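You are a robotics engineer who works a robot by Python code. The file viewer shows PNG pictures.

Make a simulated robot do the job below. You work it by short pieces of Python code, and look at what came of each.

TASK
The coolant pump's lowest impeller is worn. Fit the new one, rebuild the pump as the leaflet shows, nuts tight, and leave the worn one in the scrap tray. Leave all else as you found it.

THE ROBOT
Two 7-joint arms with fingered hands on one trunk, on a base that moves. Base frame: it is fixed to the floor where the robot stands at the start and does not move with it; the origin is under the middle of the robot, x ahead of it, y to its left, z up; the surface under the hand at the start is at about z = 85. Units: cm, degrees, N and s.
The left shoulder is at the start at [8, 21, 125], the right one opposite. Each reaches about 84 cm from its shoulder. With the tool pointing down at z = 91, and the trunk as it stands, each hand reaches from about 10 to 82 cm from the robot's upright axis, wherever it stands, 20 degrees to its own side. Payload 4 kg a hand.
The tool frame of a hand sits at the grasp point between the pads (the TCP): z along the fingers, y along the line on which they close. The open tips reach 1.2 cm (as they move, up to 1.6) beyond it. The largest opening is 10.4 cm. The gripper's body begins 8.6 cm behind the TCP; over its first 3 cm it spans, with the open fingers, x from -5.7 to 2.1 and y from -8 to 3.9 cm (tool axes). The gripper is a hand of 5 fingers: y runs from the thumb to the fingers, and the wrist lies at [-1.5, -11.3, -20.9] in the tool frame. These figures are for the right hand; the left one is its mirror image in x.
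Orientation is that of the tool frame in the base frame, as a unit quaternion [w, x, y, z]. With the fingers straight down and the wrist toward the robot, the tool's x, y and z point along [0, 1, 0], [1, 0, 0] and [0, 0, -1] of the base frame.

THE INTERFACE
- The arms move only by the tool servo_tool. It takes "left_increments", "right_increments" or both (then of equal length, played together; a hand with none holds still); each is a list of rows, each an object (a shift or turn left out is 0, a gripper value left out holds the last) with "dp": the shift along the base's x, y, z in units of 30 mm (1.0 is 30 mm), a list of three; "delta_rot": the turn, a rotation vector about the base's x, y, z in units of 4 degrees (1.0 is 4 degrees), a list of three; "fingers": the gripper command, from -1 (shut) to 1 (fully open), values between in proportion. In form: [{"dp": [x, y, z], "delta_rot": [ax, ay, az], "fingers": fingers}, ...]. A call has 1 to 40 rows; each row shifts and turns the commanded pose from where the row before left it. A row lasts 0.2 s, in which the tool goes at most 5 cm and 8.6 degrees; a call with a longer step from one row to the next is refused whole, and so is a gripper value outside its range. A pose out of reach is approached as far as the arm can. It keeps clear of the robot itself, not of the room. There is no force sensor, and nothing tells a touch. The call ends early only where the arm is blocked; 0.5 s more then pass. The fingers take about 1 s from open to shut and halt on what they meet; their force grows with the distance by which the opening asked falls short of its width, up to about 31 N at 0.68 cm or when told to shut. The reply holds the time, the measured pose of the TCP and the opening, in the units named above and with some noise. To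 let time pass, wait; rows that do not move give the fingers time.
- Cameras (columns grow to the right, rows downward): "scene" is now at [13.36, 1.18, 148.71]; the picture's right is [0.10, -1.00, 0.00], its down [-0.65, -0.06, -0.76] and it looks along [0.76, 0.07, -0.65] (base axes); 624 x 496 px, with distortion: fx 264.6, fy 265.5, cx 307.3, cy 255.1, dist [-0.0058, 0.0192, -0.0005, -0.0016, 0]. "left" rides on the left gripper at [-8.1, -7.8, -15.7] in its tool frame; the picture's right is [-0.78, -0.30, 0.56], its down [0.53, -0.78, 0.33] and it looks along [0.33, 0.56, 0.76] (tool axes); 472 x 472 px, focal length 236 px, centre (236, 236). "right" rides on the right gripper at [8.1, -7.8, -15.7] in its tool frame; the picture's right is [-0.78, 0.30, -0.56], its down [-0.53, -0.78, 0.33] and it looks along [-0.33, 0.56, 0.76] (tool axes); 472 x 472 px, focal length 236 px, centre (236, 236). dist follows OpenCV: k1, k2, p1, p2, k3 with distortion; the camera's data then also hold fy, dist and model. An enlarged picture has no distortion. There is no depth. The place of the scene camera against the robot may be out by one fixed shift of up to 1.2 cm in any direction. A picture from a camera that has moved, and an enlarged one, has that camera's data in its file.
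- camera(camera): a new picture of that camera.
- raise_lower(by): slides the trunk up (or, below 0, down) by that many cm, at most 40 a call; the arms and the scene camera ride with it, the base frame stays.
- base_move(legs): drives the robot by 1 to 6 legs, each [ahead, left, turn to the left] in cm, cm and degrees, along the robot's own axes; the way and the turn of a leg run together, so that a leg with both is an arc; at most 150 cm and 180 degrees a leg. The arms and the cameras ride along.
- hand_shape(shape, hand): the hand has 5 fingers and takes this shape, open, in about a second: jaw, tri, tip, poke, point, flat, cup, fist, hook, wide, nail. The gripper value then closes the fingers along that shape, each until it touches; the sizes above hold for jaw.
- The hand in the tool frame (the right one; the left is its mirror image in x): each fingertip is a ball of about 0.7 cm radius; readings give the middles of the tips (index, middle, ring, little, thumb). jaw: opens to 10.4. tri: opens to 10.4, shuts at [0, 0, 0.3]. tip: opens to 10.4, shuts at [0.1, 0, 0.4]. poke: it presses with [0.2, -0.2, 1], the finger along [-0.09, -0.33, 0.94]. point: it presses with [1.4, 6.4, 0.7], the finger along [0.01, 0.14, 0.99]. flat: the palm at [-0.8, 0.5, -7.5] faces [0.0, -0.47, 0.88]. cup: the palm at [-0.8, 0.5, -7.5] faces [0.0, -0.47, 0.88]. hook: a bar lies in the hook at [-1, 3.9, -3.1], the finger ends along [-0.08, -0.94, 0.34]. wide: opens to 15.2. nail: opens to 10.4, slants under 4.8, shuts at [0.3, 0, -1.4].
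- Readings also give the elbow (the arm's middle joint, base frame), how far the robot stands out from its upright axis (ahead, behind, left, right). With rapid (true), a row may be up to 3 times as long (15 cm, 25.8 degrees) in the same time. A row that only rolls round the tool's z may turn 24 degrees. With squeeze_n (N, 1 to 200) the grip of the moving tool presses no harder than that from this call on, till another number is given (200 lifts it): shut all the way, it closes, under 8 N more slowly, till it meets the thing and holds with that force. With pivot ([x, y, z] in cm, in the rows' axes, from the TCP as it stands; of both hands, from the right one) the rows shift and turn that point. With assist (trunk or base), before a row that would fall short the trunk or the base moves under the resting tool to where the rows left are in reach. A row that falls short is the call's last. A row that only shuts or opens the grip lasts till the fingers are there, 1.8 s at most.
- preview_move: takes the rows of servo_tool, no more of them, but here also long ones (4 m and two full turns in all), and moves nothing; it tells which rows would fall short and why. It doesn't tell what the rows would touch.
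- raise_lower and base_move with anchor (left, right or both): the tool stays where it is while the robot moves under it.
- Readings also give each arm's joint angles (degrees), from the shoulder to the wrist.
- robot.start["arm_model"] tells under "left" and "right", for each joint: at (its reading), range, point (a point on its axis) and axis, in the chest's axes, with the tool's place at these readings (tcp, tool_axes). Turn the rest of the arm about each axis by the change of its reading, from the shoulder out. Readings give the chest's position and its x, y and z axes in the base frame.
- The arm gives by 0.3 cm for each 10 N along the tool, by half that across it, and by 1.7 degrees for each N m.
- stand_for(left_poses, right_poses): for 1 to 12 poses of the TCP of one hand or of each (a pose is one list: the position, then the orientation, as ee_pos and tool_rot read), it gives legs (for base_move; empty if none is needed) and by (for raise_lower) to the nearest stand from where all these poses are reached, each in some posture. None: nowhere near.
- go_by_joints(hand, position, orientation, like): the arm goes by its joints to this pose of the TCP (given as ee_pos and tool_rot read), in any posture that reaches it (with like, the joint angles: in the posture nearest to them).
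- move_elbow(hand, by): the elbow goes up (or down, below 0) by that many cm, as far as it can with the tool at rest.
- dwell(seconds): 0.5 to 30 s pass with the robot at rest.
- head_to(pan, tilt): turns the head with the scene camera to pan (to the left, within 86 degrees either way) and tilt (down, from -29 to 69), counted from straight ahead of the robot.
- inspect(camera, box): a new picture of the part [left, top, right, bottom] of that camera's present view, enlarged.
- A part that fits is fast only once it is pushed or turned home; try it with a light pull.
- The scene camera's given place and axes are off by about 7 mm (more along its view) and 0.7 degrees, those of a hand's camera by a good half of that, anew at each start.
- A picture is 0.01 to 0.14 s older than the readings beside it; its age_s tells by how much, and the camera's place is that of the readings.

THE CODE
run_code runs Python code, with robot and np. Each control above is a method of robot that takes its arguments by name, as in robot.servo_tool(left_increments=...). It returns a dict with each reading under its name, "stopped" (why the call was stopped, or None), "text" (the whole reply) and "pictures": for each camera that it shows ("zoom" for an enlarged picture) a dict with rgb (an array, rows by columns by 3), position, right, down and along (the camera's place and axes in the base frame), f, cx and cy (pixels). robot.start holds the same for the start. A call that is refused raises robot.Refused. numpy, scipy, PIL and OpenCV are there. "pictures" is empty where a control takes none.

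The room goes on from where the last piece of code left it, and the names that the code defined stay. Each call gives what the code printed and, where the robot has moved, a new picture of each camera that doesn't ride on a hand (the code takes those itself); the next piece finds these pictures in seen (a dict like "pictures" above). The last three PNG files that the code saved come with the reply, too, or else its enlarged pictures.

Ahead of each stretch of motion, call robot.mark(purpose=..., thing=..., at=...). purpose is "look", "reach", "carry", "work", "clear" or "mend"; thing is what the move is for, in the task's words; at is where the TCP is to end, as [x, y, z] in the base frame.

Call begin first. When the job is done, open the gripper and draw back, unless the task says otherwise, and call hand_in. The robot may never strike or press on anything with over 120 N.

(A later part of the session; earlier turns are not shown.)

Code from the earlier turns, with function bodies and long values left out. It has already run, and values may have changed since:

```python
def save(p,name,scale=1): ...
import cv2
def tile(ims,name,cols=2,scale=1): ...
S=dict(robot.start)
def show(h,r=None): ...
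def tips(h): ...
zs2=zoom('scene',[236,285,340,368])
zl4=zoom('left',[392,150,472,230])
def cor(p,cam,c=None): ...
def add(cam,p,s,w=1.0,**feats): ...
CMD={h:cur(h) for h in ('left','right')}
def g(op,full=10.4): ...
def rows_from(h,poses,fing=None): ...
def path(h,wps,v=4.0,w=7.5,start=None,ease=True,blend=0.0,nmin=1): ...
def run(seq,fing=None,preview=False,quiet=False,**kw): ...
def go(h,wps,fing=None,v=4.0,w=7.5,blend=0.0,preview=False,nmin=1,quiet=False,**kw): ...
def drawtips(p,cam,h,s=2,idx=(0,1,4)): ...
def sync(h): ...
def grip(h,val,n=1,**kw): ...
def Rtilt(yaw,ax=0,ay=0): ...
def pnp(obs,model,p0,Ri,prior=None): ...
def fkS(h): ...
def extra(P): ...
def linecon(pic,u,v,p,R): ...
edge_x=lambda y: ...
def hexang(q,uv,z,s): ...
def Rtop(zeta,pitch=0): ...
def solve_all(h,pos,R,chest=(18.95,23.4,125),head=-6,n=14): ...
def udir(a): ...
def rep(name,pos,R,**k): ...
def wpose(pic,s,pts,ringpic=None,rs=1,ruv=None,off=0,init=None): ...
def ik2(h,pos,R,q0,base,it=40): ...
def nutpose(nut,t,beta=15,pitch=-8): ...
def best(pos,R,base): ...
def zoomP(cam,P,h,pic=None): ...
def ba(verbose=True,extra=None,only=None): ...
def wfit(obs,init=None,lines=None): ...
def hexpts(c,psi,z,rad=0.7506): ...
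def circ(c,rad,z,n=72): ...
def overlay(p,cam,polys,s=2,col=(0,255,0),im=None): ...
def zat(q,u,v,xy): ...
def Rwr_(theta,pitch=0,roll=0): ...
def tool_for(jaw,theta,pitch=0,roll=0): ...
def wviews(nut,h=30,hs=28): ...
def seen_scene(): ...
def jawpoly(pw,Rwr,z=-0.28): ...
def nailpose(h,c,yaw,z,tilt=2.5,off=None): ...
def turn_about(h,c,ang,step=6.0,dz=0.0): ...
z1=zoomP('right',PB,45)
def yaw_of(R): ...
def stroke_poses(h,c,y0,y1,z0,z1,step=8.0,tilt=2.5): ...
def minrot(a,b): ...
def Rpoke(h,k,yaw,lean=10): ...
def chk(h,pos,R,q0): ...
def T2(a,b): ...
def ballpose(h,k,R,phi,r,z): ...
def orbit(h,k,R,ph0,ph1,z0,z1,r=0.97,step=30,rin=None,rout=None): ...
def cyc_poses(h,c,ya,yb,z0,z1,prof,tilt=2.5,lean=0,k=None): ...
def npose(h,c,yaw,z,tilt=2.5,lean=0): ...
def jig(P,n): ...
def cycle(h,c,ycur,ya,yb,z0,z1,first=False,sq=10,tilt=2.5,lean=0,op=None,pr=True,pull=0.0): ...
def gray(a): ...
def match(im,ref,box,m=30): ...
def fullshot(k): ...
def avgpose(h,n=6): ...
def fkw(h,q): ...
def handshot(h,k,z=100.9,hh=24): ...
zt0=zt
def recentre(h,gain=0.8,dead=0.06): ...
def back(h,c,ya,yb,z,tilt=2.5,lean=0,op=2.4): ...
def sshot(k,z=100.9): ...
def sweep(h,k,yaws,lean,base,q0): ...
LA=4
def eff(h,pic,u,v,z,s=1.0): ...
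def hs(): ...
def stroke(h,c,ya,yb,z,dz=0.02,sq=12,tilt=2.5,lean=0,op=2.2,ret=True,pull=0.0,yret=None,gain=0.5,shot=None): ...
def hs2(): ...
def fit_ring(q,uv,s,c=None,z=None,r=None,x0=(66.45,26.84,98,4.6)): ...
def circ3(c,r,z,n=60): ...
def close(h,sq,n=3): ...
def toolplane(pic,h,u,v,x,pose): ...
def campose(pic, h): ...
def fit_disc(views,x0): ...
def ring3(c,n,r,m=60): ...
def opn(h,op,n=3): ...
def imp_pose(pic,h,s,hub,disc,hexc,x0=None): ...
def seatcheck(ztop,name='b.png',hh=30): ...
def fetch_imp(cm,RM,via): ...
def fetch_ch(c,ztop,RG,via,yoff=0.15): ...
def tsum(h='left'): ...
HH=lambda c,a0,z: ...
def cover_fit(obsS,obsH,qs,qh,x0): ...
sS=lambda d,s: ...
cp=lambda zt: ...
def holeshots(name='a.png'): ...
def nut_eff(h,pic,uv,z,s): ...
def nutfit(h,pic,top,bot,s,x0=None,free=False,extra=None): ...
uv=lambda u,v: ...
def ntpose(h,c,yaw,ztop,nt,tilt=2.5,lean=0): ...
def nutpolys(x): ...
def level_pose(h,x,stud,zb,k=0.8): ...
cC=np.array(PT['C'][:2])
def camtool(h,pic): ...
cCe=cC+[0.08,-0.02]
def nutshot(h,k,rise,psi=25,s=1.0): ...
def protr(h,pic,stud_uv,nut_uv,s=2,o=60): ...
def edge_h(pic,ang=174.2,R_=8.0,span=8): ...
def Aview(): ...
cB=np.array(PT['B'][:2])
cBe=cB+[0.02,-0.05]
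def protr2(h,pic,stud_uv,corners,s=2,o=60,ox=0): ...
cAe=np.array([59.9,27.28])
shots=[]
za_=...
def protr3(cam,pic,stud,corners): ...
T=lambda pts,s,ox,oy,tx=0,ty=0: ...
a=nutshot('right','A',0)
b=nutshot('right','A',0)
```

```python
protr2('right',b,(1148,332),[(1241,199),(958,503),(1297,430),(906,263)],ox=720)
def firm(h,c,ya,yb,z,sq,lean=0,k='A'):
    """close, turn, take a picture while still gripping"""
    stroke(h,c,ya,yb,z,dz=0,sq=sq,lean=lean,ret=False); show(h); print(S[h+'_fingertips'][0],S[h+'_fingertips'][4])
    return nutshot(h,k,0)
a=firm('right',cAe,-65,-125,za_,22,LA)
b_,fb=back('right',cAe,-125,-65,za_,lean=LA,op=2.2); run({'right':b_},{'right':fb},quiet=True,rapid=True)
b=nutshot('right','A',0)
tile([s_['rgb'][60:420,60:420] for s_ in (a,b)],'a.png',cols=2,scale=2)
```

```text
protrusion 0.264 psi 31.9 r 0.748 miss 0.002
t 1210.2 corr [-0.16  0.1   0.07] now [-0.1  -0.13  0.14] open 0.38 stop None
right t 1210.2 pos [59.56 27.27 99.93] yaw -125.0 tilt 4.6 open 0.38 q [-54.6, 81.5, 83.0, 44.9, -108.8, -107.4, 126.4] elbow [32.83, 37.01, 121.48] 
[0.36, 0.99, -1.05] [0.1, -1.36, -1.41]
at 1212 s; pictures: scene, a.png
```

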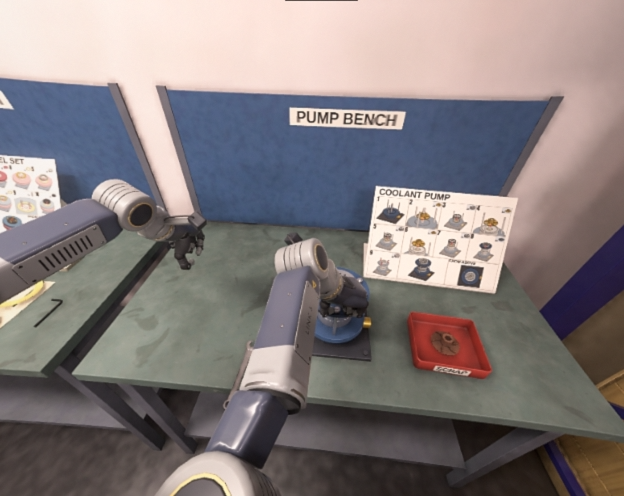

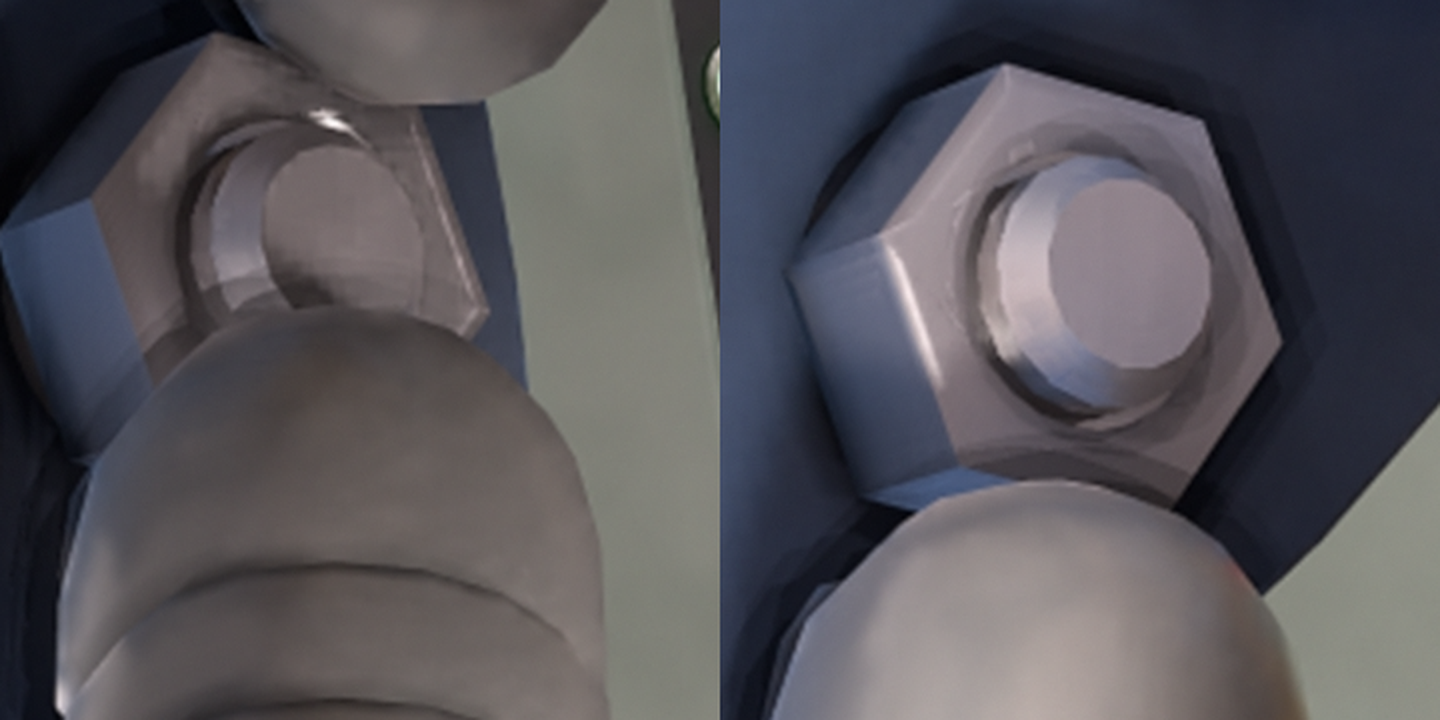

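```python
protr2('right',b,(1130,273),[(1203,119),(960,466),(1282,343),(880,234)],ox=720)
robot.mark(purpose='reach',thing='nut',at=[69.5,20.6,99.8])
Pq=CMD['right']; Pb=npose('right',cBe,25,101.25)
wp=[(Pq[0]+[0,0,3.2],Pq[1]),(np.array([63,20.5,104.]),Rtilt(-25,2.5)),(Pb[0]+[0,0,3.4],Rtilt(20,2.5)),(Pb[0]+[0,0,1.5],Pb[1])]
go('right',wp,v=3,w=8,blend=0.5,preview=True)
go('right',wp,v=3,w=8,blend=0.5)
pr=zoomP('right',np.r_[cB,101.0],30); im=overlay(pr,'right',[hexpts(cBe,55.3,100.82)],s=2); save({'rgb':im},'a.png')
```

```text
protrusion 0.272 psi 39.1 r 0.749 miss 0.001
14 rows: every row is in reach
right fingertips at the last pose, as now bent (base frame): [[71.1, 21.4, 102.5], [69.6, 19.6, 106.2], [70.1, 18.0, 107.0], [70.5, 17.0, 107.6], [67.7, 19.8, 102.9]]
right t 1215.3 pos [ 69.23  20.45 101.41] yaw 24.7 tilt 2.8 open 2.18 q [-44.1, 90.5, 96.8, 74.2, -60.4, -68.4, -68.5] elbow [36.99, 33.64, 126.24] 
   meas-cmd [-0.13 -0.    0.06] [-0.18  0.28 -0.25]
at 1215 s; pictures: scene, a.png
```

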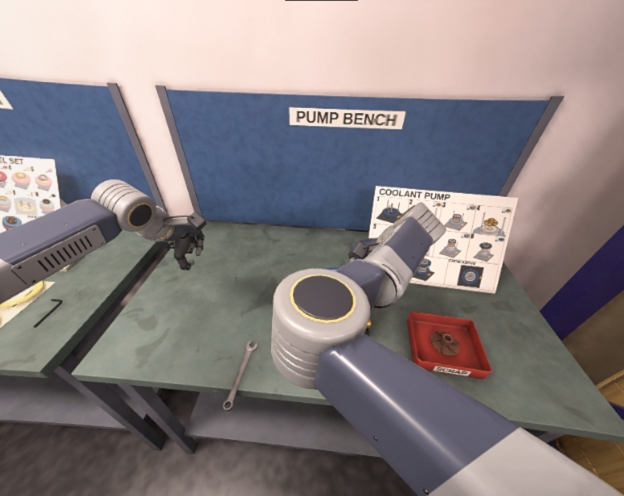

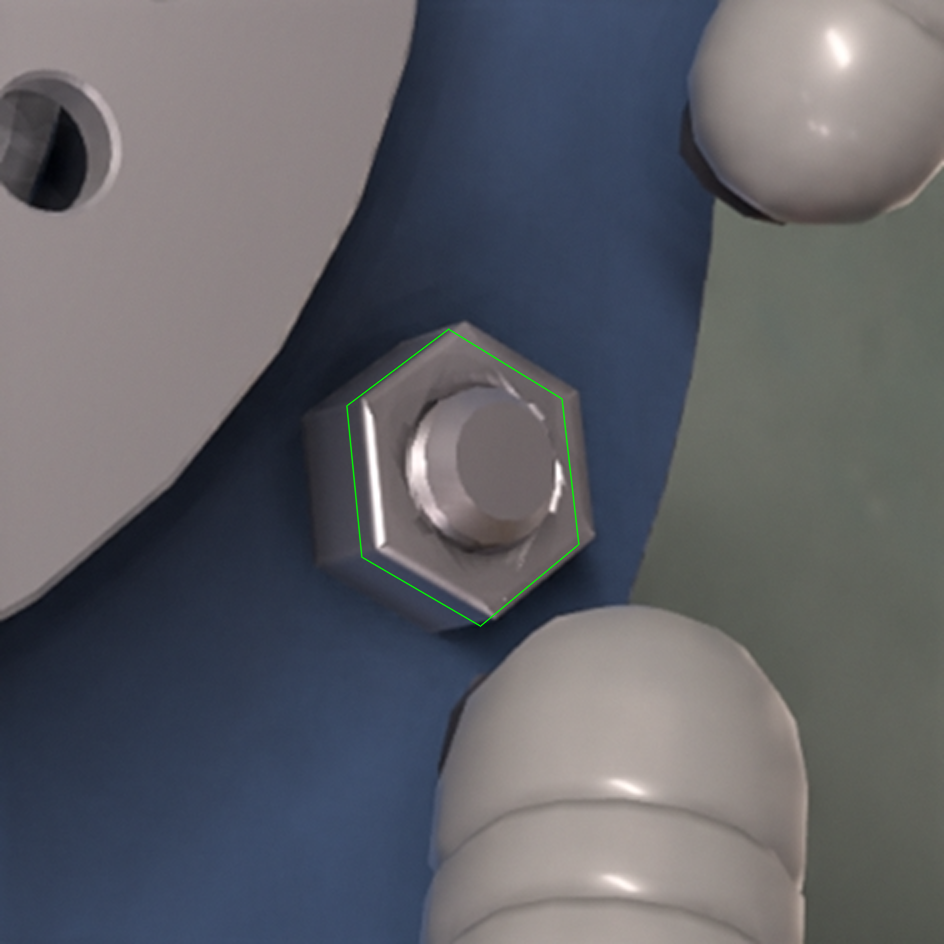

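```python
robot.mark(purpose='work',thing='nut',at=[69.5,20.6,99.8])
recentre('right',0.7); cBe=cB+[0.08,-0.06]
run({'right':[npose('right',cBe,25,z) for z in (102.0,101.45,101.22)]},quiet=True)
a=firm('right',cBe,25,-4,101.22,22,0,'B')
b_,fb=back('right',cBe,-4,57,101.22,op=2.2); run({'right':b_},{'right':fb},quiet=True,rapid=True)
b=nutshot('right','B',0)
c=firm('right',cBe,57,-4,101.22,22,0,'B')
tile([s_['rgb'][60:420,60:420] for s_ in (b,c)],'a.png',cols=2,scale=2)
```

```text
t 1219.4 corr [ 0.1  -0.08  0.07] now [ 0.01 -0.15  0.07] open 0.54 stop None
right t 1219.4 pos [69.26 20.24 99.89] yaw -4.1 tilt 2.5 open 0.54 q [-52.5, 87.4, 95.9, 77.5, -70.3, -53.3, -34.0] elbow [33.98, 36.49, 124.81] 
[0.39, 0.82, -1.25] [0.21, -1.35, -1.48]
t 1224.2 corr [ 0.14 -0.09 -0.12] now [ 0.01 -0.15  0.11] open 0.58 stop None
right t 1224.2 pos [69.26 20.24 99.93] yaw -4.6 tilt 2.6 open 0.58 q [-52.5, 86.6, 95.7, 77.4, -69.6, -53.4, -33.4] elbow [33.79, 36.76, 124.97] 
[0.3, 1.03, -1.34] [0.1, -1.39, -1.58]
at 1224 s; pictures: scene, a.png
```

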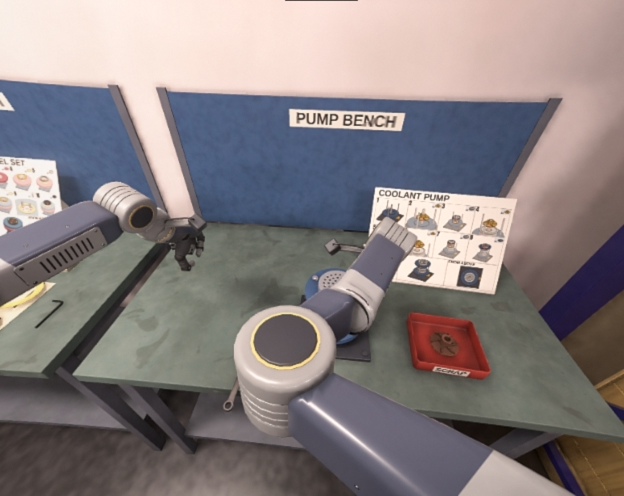

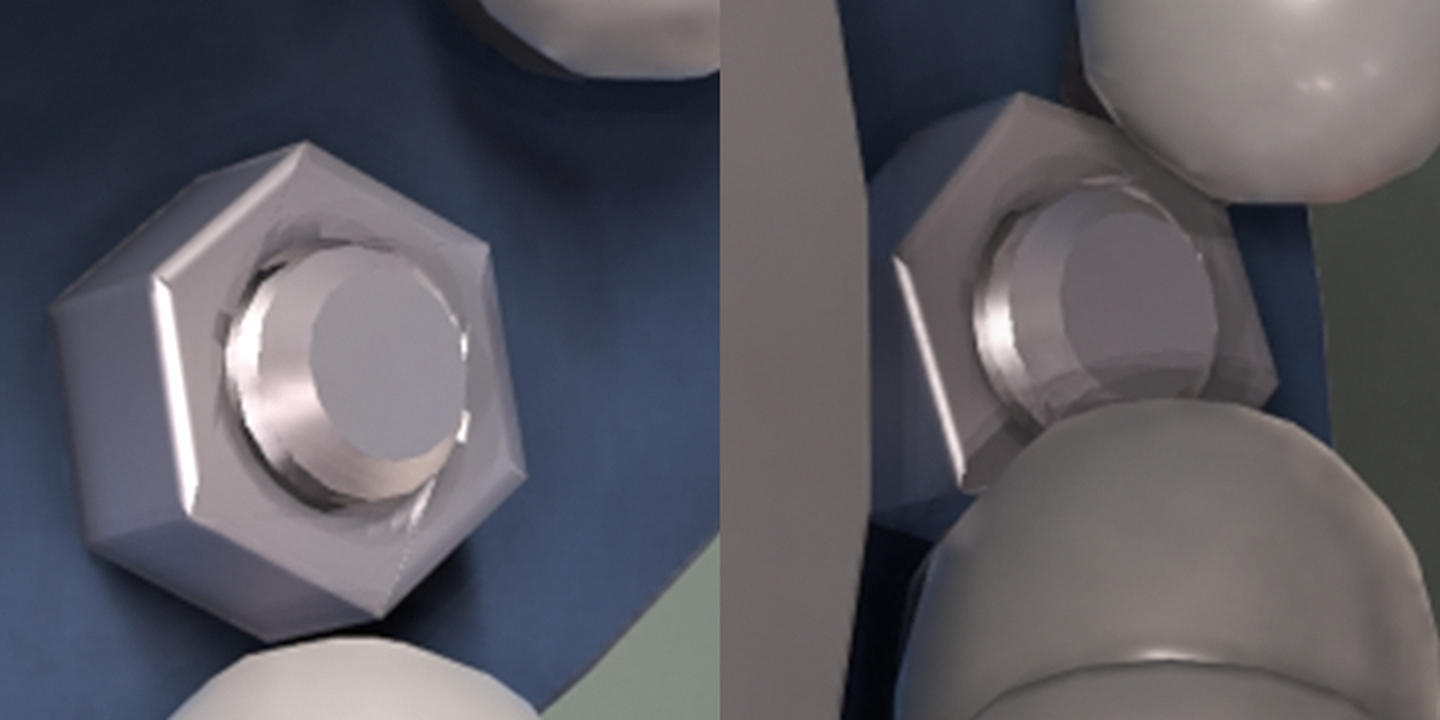

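```python
protr2('right',b,(388,361),[(307,140),(489,245),(526,476),(384,618),(187,517),(152,275)])
b_,fb=back('right',cBe,-4,57,101.22,op=2.2); run({'right':b_},{'right':fb},quiet=True,rapid=True)
b=nutshot('right','B',0)
c=firm('right',cBe,57,-4,101.22,25,0,'B')
Pq=CMD['right']; run({'right':[Pq,Pq]},{'right':g(2.2)},quiet=True)
d=nutshot('right','B',0)
tile([s_['rgb'][60:420,60:420] for s_ in (b,c,d)],'a.png',cols=3,scale=2)
```

```text
protrusion 0.252 psi 30.4 r 0.757 miss 0.010
t 1229.3 corr [ 0.13 -0.13  0.  ] now [ 0.19 -0.1   0.23] open 0.2 stop None
right t 1229.3 pos [ 69.44  20.29 100.05] yaw -4.1 tilt 2.5 open 0.2 q [-52.6, 87.5, 96.3, 77.6, -70.4, -52.9, -34.2] elbow [33.94, 36.78, 125.24] 
[0.39, 0.59, -1.53] [-0.12, -1.13, -1.69]
at 1231 s; pictures: scene
```

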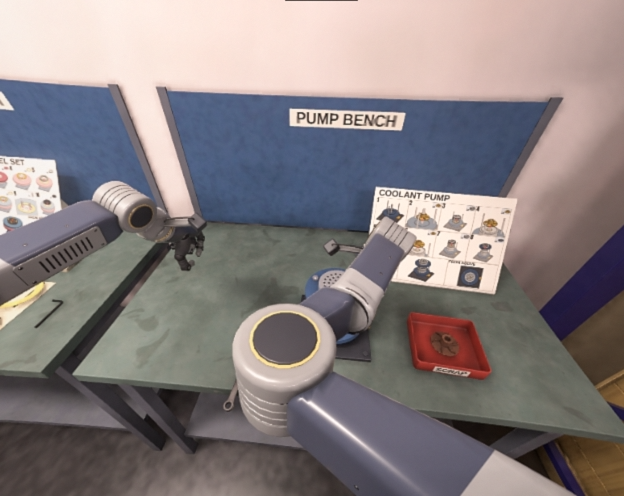

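```python
tile([s_['rgb'][60:420,60:420] for s_ in (b,c,d)],'a.png',cols=3,scale=1.6)
```

```text
at 1231 s; pictures: a.png
```

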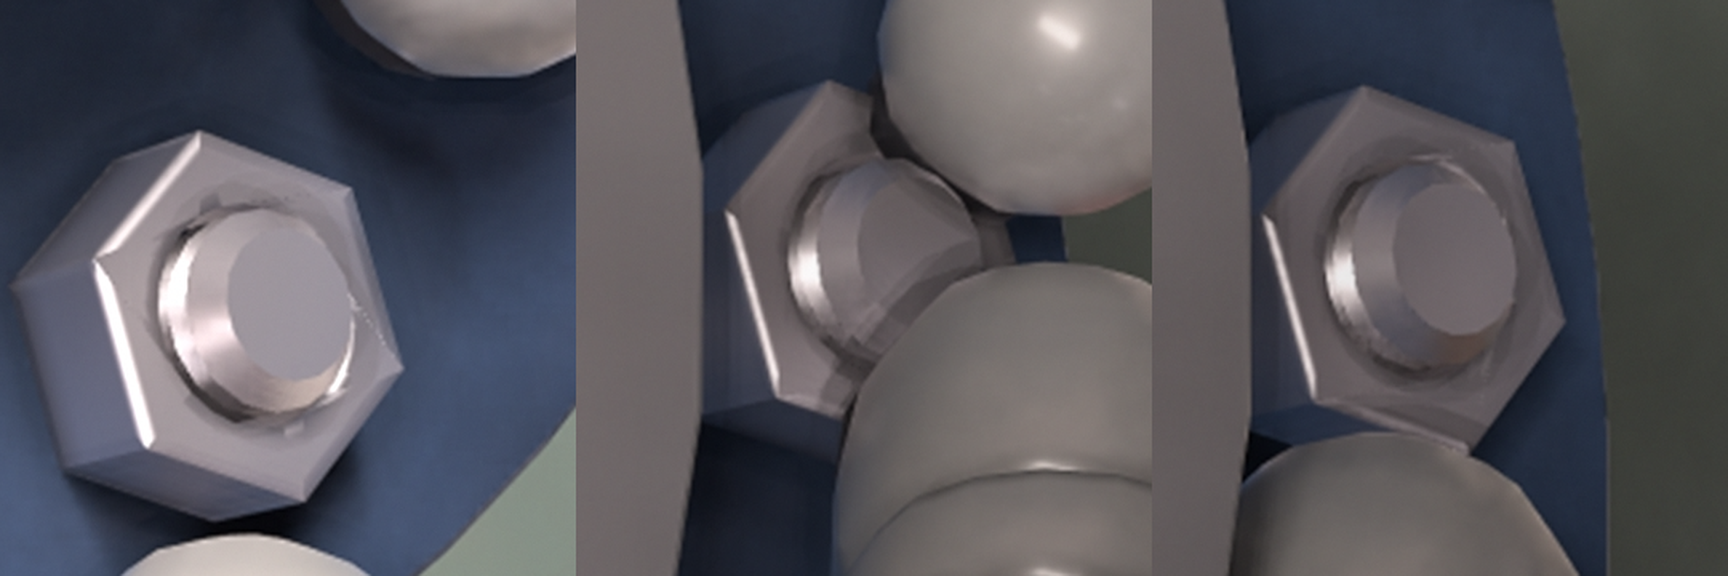

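```python
protr2('right',b,(288,302),[(201,130),(351,187),(404,369),(305,501),(146,449),(93,260)],s=1.6)
protr2('right',d,(1454,258),[(1365,85),(1513,141),(1564,320),(1468,455),(1311,402),(1263,215)],s=1.6,ox=1152)
protr2('right',a,(0,0),[(0,0),(1,1)],s=1.6) if False else None
tile([s_['rgb'][60:420,60:420] for s_ in (a,d)],'a.png',cols=2,scale=2)
```

```text
protrusion 0.256 psi 38.8 r 0.758 miss 0.009
protrusion 0.260 psi 37.6 r 0.749 miss 0.001
at 1231 s; pictures: a.png
```

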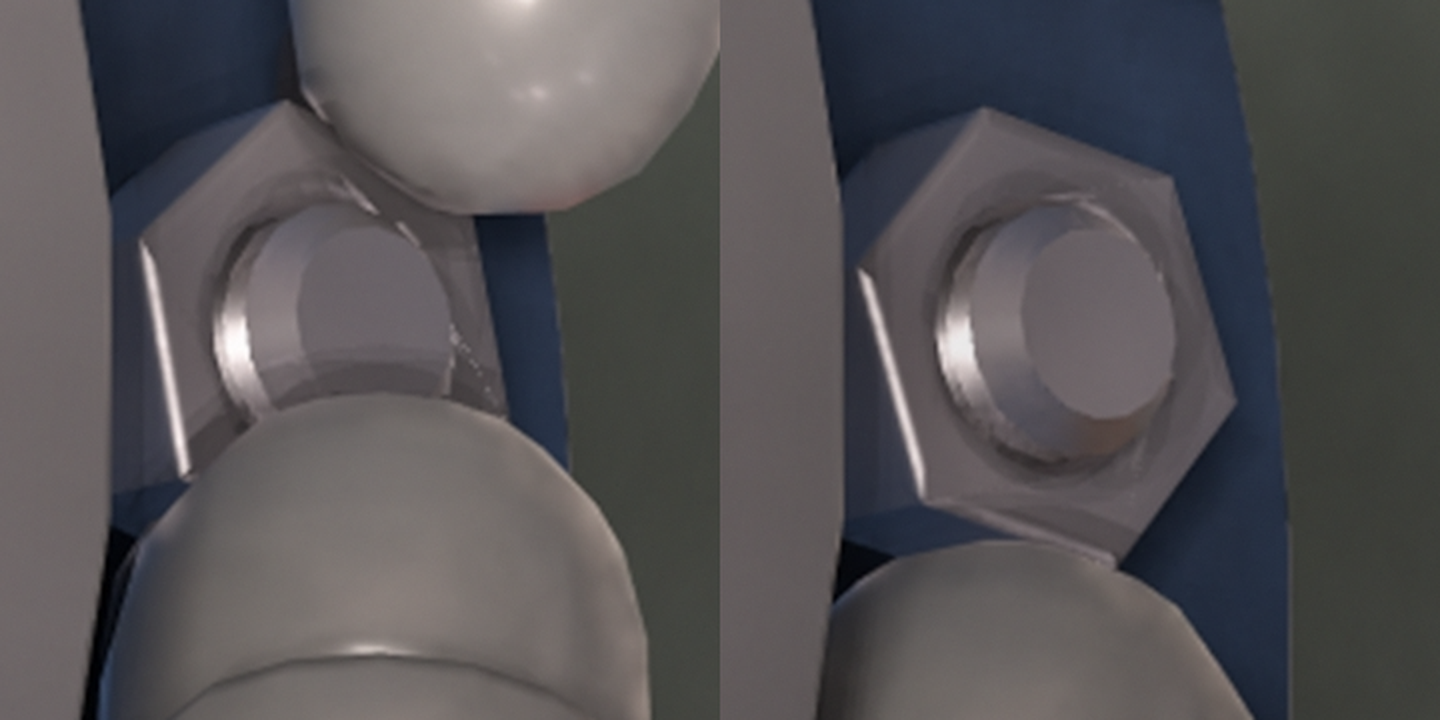

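```python
recentre('right',0.6)
run({'right':[npose('right',cBe,y_,z_) for y_,z_ in ((2,101.17),(8,101.12))]},quiet=True)
def wring(h,c,ya,yb,z,sq,k,lean=0):
    P0=npose(h,c,ya,z,2.5,lean)
    ps=[P0,P0,P0]+cyc_poses(h,c,ya,yb,z,z,[1,2,2,2,1.5,1],2.5,lean)
    run({h:ps},{h:[None,-1]},quiet=True,squeeze_n=sq); show(h); print(S[h+'_fingertips'][0],S[h+'_fingertips'][4])
    c_=nutshot(h,k,0)
    Pq=CMD[h]; run({h:[Pq,Pq]},{h:g(2.3)},quiet=True)
    return c_,nutshot(h,k,0)
c,d=wring('right',cBe,8,-9,101.12,22,'B')
tile([s_['rgb'][60:420,60:420] for s_ in (c,d)],'a.png',cols=2,scale=2)
```

```text
right t 1235.0 pos [69.35 20.32 99.91] yaw -8.9 tilt 2.7 open 0.42 q [-53.3, 86.8, 96.0, 76.7, -73.6, -51.6, -26.5] elbow [33.6, 36.85, 124.76] 
[0.4, 0.8, -1.21] [0.18, -1.42, -1.39]
at 1237 s; pictures: scene, a.png
```

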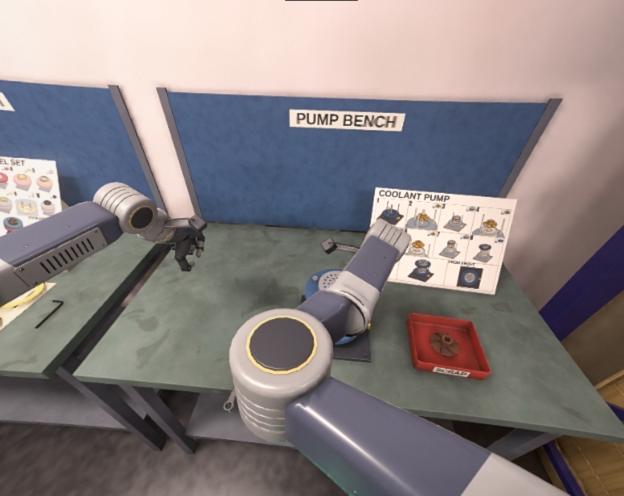

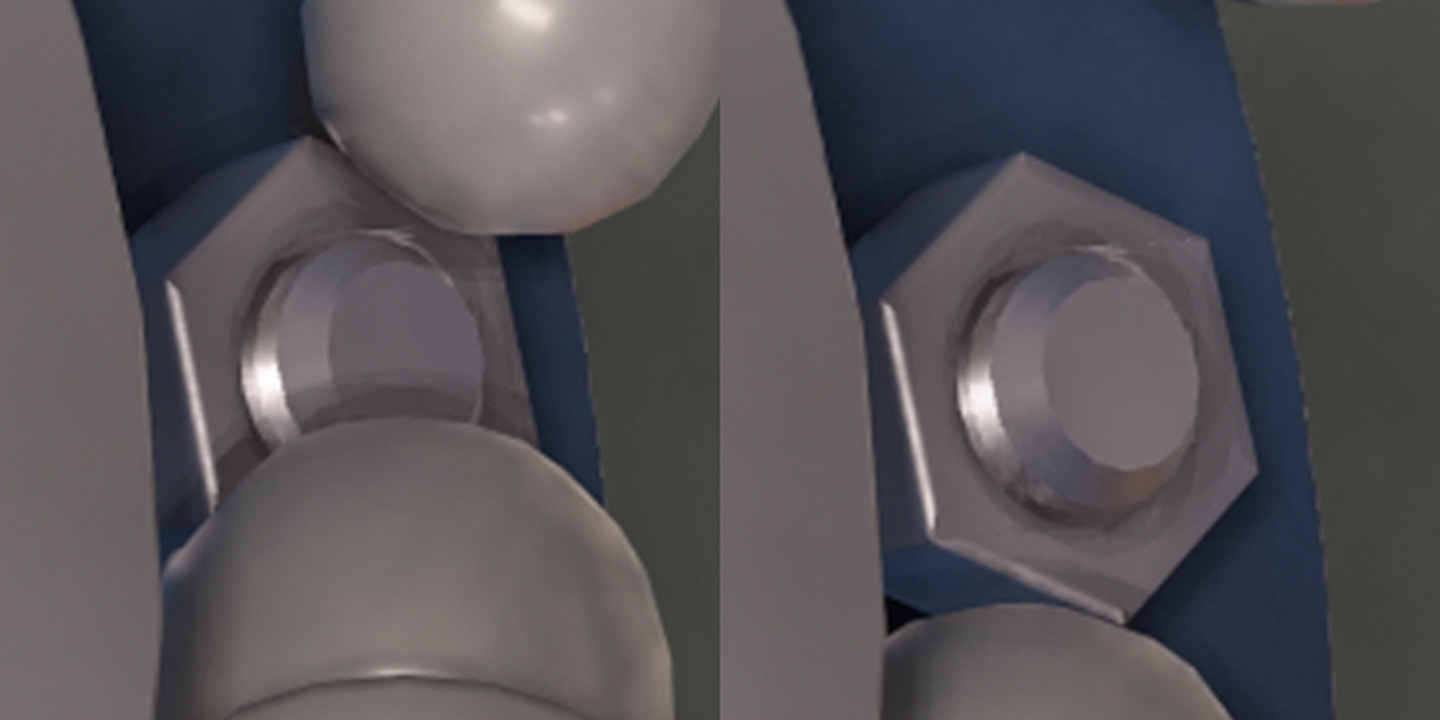

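```python
protr2('right',d,(1121,373),[(1024,151),(1208,239),(1259,472),(1127,623),(928,542),(880,299)],ox=720)
b_,fb=back('right',cBe,-9,57,101.15,op=2.2); run({'right':b_},quiet=True,rapid=True)
def firm2(h,c,ya,yb,z,sq,k,lean=0):
    recentre(h,0.6)
    P0=npose(h,c,ya,z,2.5,lean); n=max(4,int(abs(ya-yb)/7.0)+2)
    ps=[P0,P0,P0]+cyc_poses(h,c,ya,yb,z,z,[0.5]+[1]*(n-2)+[0.5],2.5,lean)
    run({h:ps},{h:[None,-1]},quiet=True,squeeze_n=sq); show(h); print(S[h+'_fingertips'][0],S[h+'_fingertips'][4])
    return nutshot(h,k,0)
c=firm2('right',cBe,57,-4,101.12,22,'B')
b_,fb=back('right',cBe,-4,57,101.15,op=2.2); 
Pq=CMD['right']; run({'right':[Pq]},{'right':g(2.2)},quiet=True)
d=nutshot('right','B',0)
tile([s_['rgb'][60:420,60:420] for s_ in (c,d)],'a.png',cols=2,scale=2)
```

```text
protrusion 0.260 psi 28.1 r 0.751 miss 0.001
right t 1242.2 pos [69.5  19.73 99.69] yaw -4.6 tilt 2.4 open 0.25 q [-52.1, 87.9, 96.9, 77.7, -70.6, -52.4, -34.5] elbow [34.16, 36.32, 125.03] 
[0.33, 0.68, -1.38] [-0.28, -1.14, -1.57]
at 1244 s; pictures: scene, a.png
```

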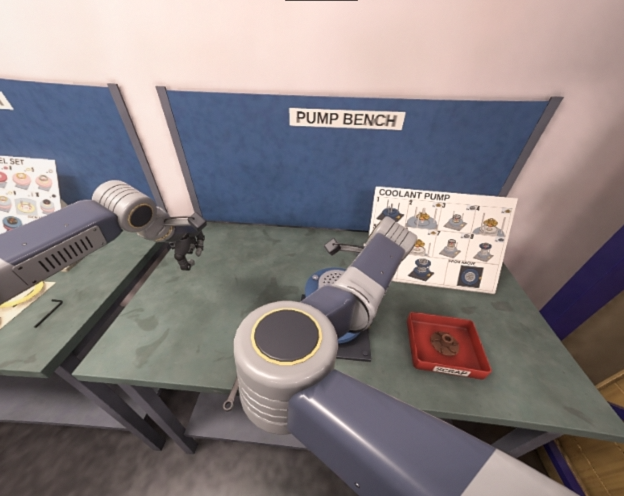

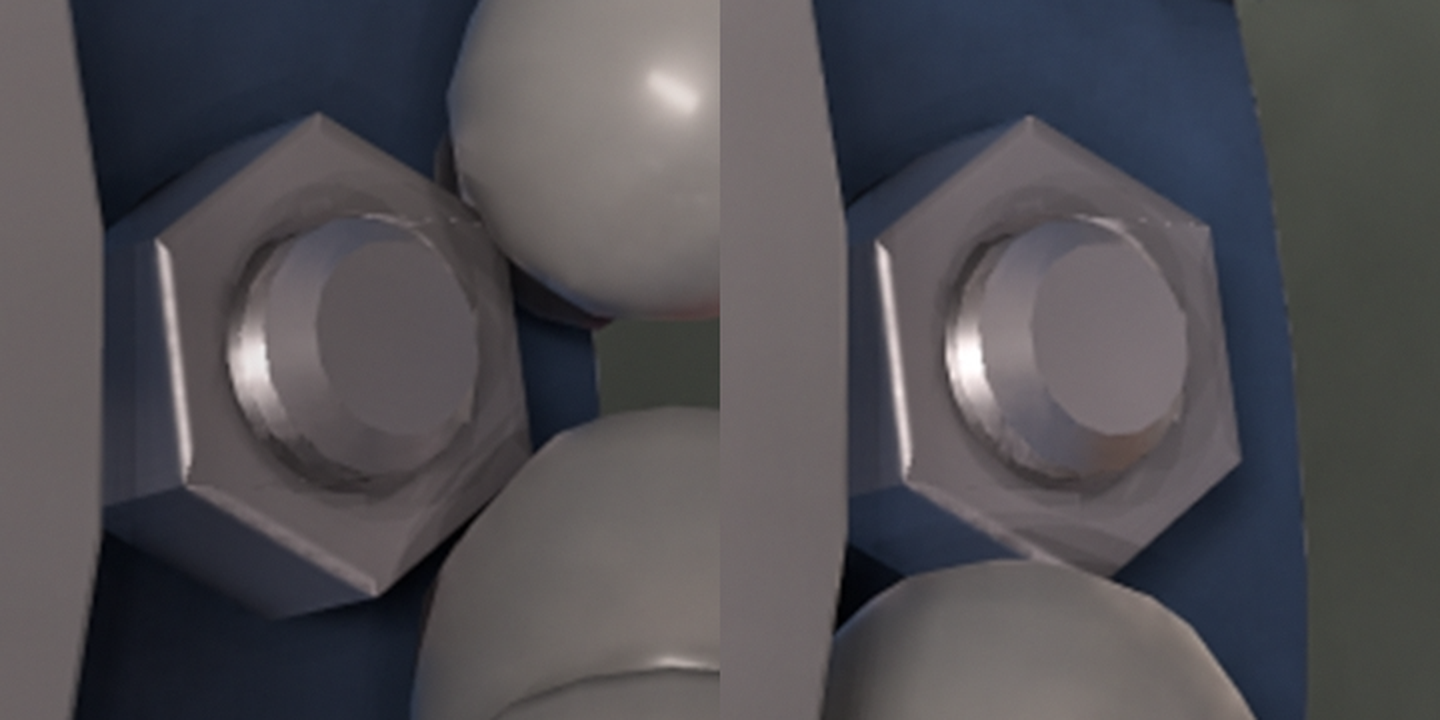

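```python
protr2('right',d,(1109,338),[(1212,224),(902,483),(1242,459),(874,239)],ox=720)
robot.mark(purpose='reach',thing='nut',at=[70.4,32.4,99.8])
recentre('left',0.8)
Pq=CMD['right']; Pc=npose('left',cCe,-12,101.15)
pr_=path('right',[(Pq[0]+[0,-0.3,3.5],Pq[1]),(np.array([66,0,105.]),Rtilt(-20,2.5))],v=4.2,blend=0.6)
pl_=[CMD['left']]*2+path('left',[(Pc[0]+[0,3,4.2],Pc[1]),(Pc[0]+[0,0,3.2],Pc[1]),(Pc[0]+[0,0,1.5],Pc[1])],v=4,blend=0.5)
run({'left':pl_,'right':pr_},preview=True)
run({'left':pl_,'right':pr_},{'left':g(2.2)})
pl=zoomP('left',np.r_[cC,101.0],30); im=overlay(pl,'left',[hexpts(cCe,18,100.82)],s=2); save({'rgb':im},'a.png')
```

```text
protrusion 0.262 psi 26.9 r 0.762 miss 0.003
12 rows: every row is in reach
left fingertips at the last pose, as now bent (base frame): [[72.4, 31.8, 102.6], [70.6, 33.2, 106.0], [70.6, 35.0, 106.9], [70.7, 36.1, 107.5], [68.6, 32.6, 102.9]]
right fingertips at the last pose, as now bent (base frame): [[68.0, -0.5, 106.2], [65.6, -0.8, 109.7], [64.8, -2.2, 110.7], [64.3, -3.3, 111.3], [64.5, 0.9, 106.6]]
left t 1246.9 pos [ 70.66  32.59 101.29] yaw -11.9 tilt 2.5 open 2.24 q [18.0, 87.2, -92.5, 74.0, 59.3, -65.8, 57.0] elbow [47.84, 63.62, 124.5] 
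   meas-cmd [0.17 0.14 0.04] [ 0.06 -0.06  0.14]
right t 1246.9 pos [ 66.04   0.08 104.81] yaw -20.2 tilt 3.1 open 2.25 q [-32.0, 94.5, 93.6, 83.1, -72.4, -60.3, -43.1] elbow [40.64, 28.48, 128.33] 
   meas-cmd [ 0.04  0.08 -0.19] [-0.01  0.63 -0.2 ]
at 1247 s; pictures: scene, a.png
```

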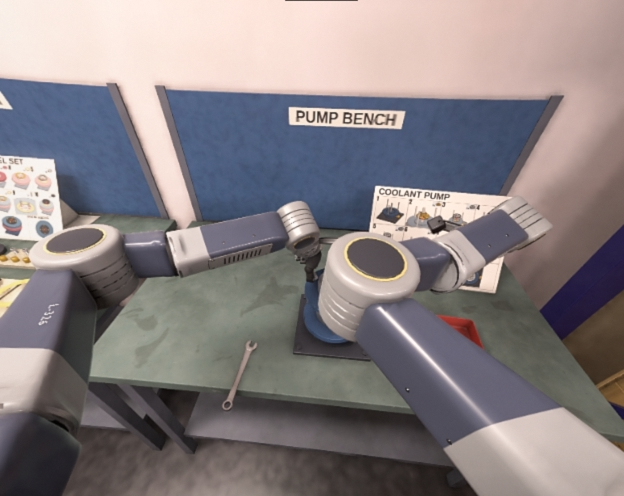

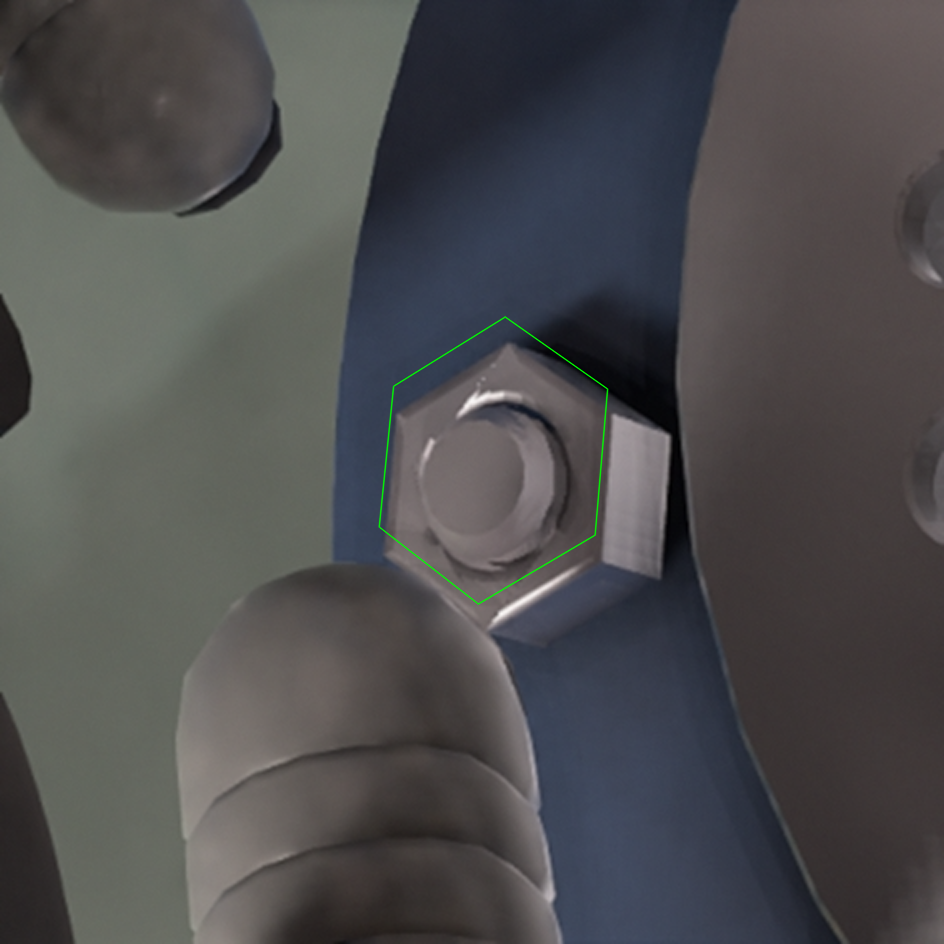

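```python
ce,psi=nut_eff('left',pl,[(511,342),(613,414),(603,562),(486,630),(384,554),(397,413)],100.83,2)
robot.mark(purpose='work',thing='nut',at=[70.4,32.4,99.8])
cCe=np.array([70.3,32.18])
CMD['left']=(CMD['left'][0]+np.r_[(cCe-ce[:2])*0.8,0],CMD['left'][1])
run({'left':[npose('left',cCe,-12,z) for z in (102.0,101.4,101.14)]},quiet=True)
c=firm2('left',cCe,-12,-66,101.12,20,'C')
b_,fb=back('left',cCe,-66,-4,101.15,op=2.2); run({'left':b_},{'left':fb},quiet=True,rapid=True)
d=nutshot('left','C',0)
tile([s_['rgb'][60:420,60:420] for s_ in (c,d)],'a.png',cols=2,scale=2)
```

```text
seen [70.25 32.22] 18.5 0.752 in cmd frame [ 70.07  32.08 100.79]
left t 1251.6 pos [70.77 32.19 99.97] yaw -65.9 tilt 2.2 open 0.6 q [20.5, 80.4, -83.5, 59.3, 93.0, -58.5, -25.9] elbow [47.16, 64.74, 120.7] 
[-0.41, 1.02, -1.3] [-0.3, -1.25, -1.45]
at 1253 s; pictures: scene, a.png
```

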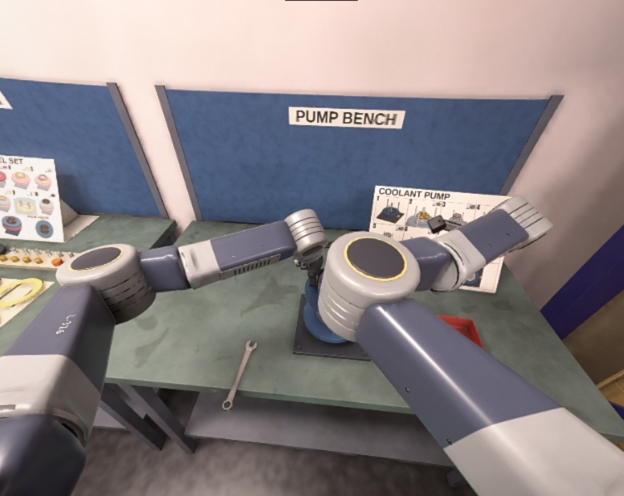

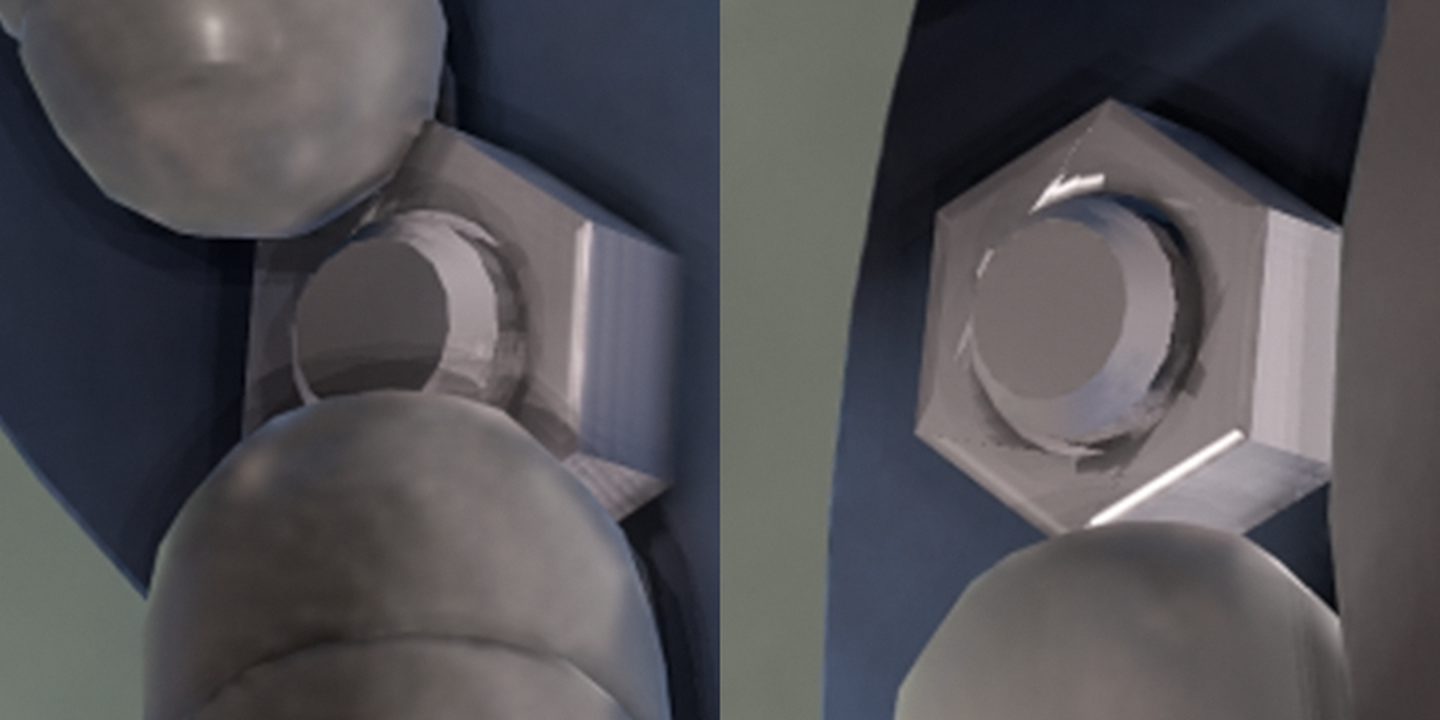

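```python
protr2('left',d,(1049,308),[(1268,204),(916,432),(1253,441),(937,212)],ox=720)
c=firm2('left',cCe,-4,-66,101.12,22,'C')
Pq=CMD['left']; run({'left':[Pq]},{'left':g(2.2)},quiet=True)
d=nutshot('left','C',0)
tile([s_['rgb'][60:420,60:420] for s_ in (c,d)],'a.png',cols=2,scale=2)
```

```text
protrusion 0.258 psi 27.3 r 0.752 miss 0.001
left t 1256.9 pos [70.68 32.18 99.9 ] yaw -65.5 tilt 2.1 open 0.6 q [20.1, 77.2, -78.1, 59.5, 87.2, -61.3, -25.6] elbow [46.87, 64.54, 119.01] 
[-0.34, 0.91, -1.32] [-0.35, -1.33, -1.46]
at 1258 s; pictures: scene, a.png
```

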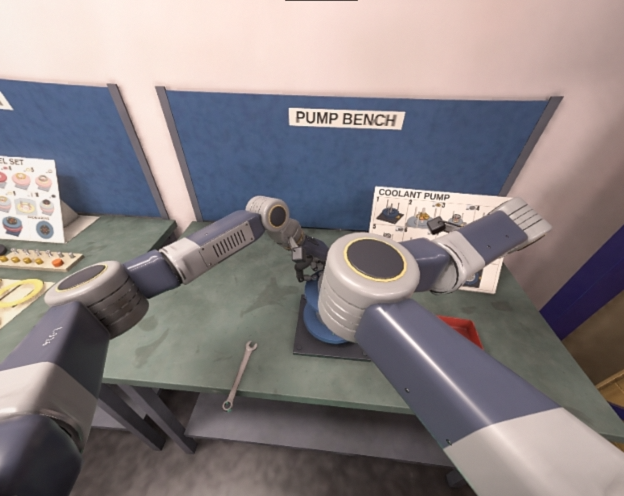

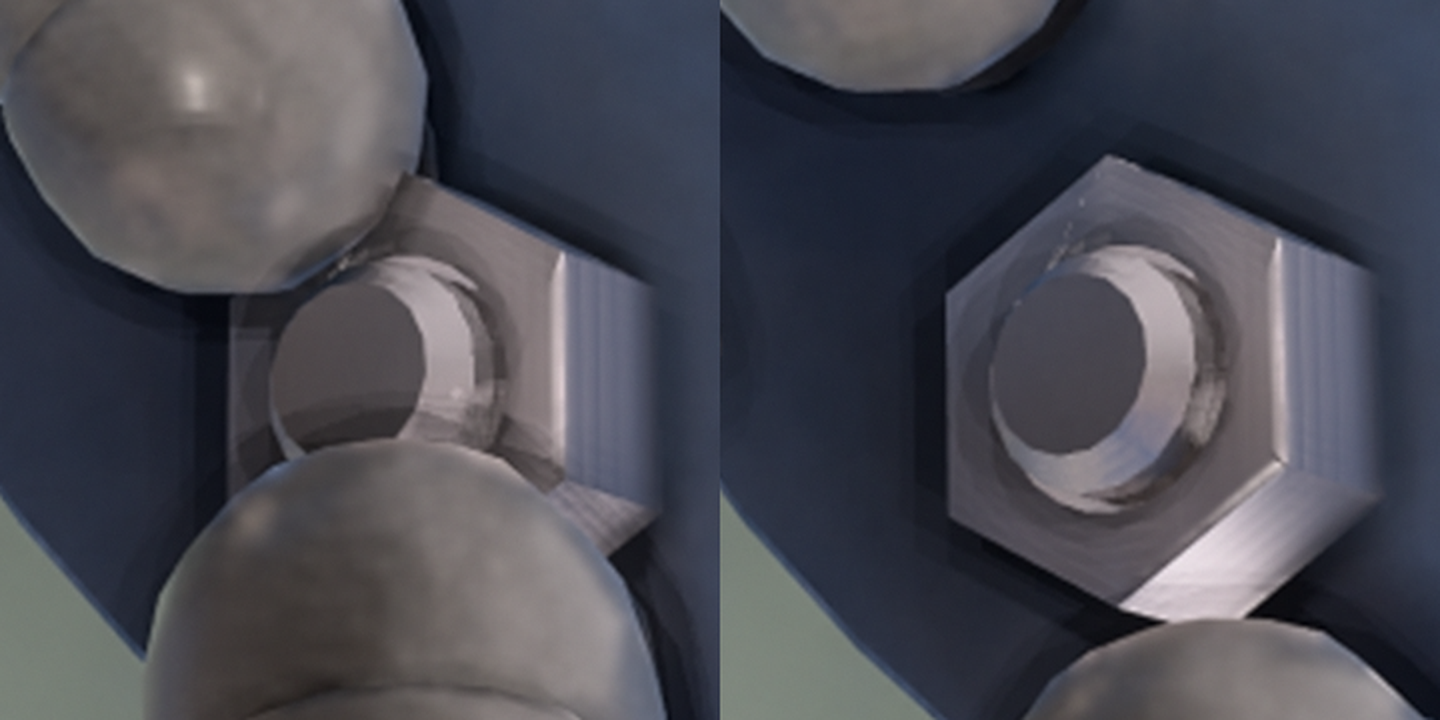

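```python
pt,psi=protr2('left',d,(1068,365),[(1111,153),(1284,236),(1286,463),(1121,608),(948,517),(945,291)],ox=720)
ya=min(psi-30,0)
b_,fb=back('left',cCe,-66,ya,101.15,op=2.2); run({'left':b_},quiet=True,rapid=True)
b=nutshot('left','C',0)
c=firm2('left',cCe,ya,-60,101.12,22,'C')
Pq=CMD['left']; run({'left':[Pq]},{'left':g(2.2)},quiet=True)
d=nutshot('left','C',0)
tile([s_['rgb'][60:420,60:420] for s_ in (b,c,d)],'a.png',cols=3,scale=1.6)
```

```text
protrusion 0.270 psi 32.5 r 0.759 miss 0.011
left t 1263.8 pos [70.9  32.38 99.88] yaw -59.6 tilt 2.1 open 0.54 q [20.6, 74.7, -74.7, 62.5, 78.7, -62.2, -16.9] elbow [46.67, 64.52, 117.81] 
[-0.36, 1.09, -1.34] [-0.42, -1.31, -1.49]
at 1265 s; pictures: scene, a.png
```

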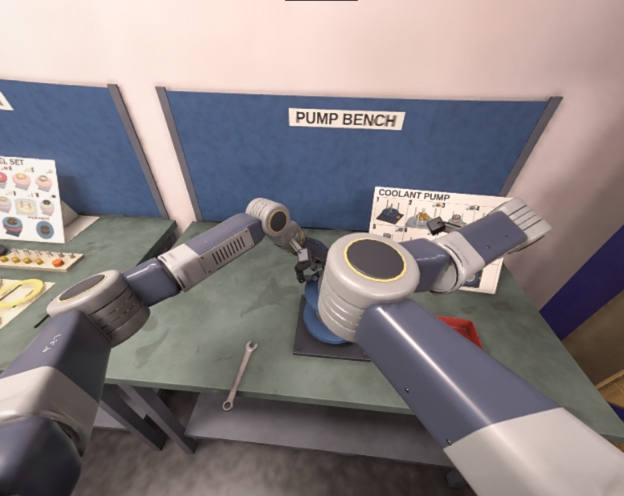

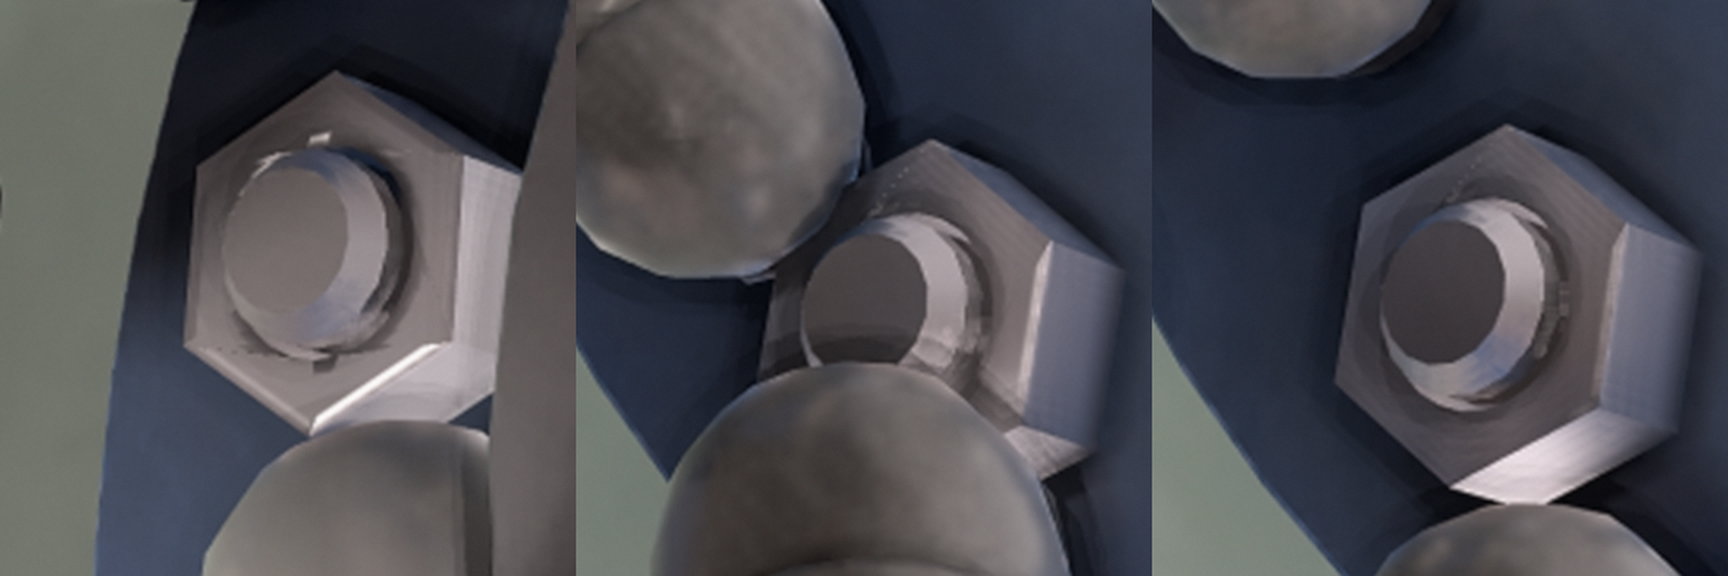

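```python
protr2('left',b,(285,239),[(336,70),(465,156),(452,341),(310,437),(184,348),(197,167)],s=1.6)
protr2('left',d,(1442,292),[(1508,124),(1630,224),(1599,408),(1452,487),(1335,384),(1361,205)],s=1.6,ox=1152)
tile([s_['rgb'][60:420,60:420] for s_ in (d,)],'a.png',cols=1,scale=2.6)
```

```text
protrusion 0.284 psi 32.6 r 0.752 miss 0.004
protrusion 0.282 psi 27.0 r 0.762 miss 0.002
at 1265 s; pictures: a.png
```

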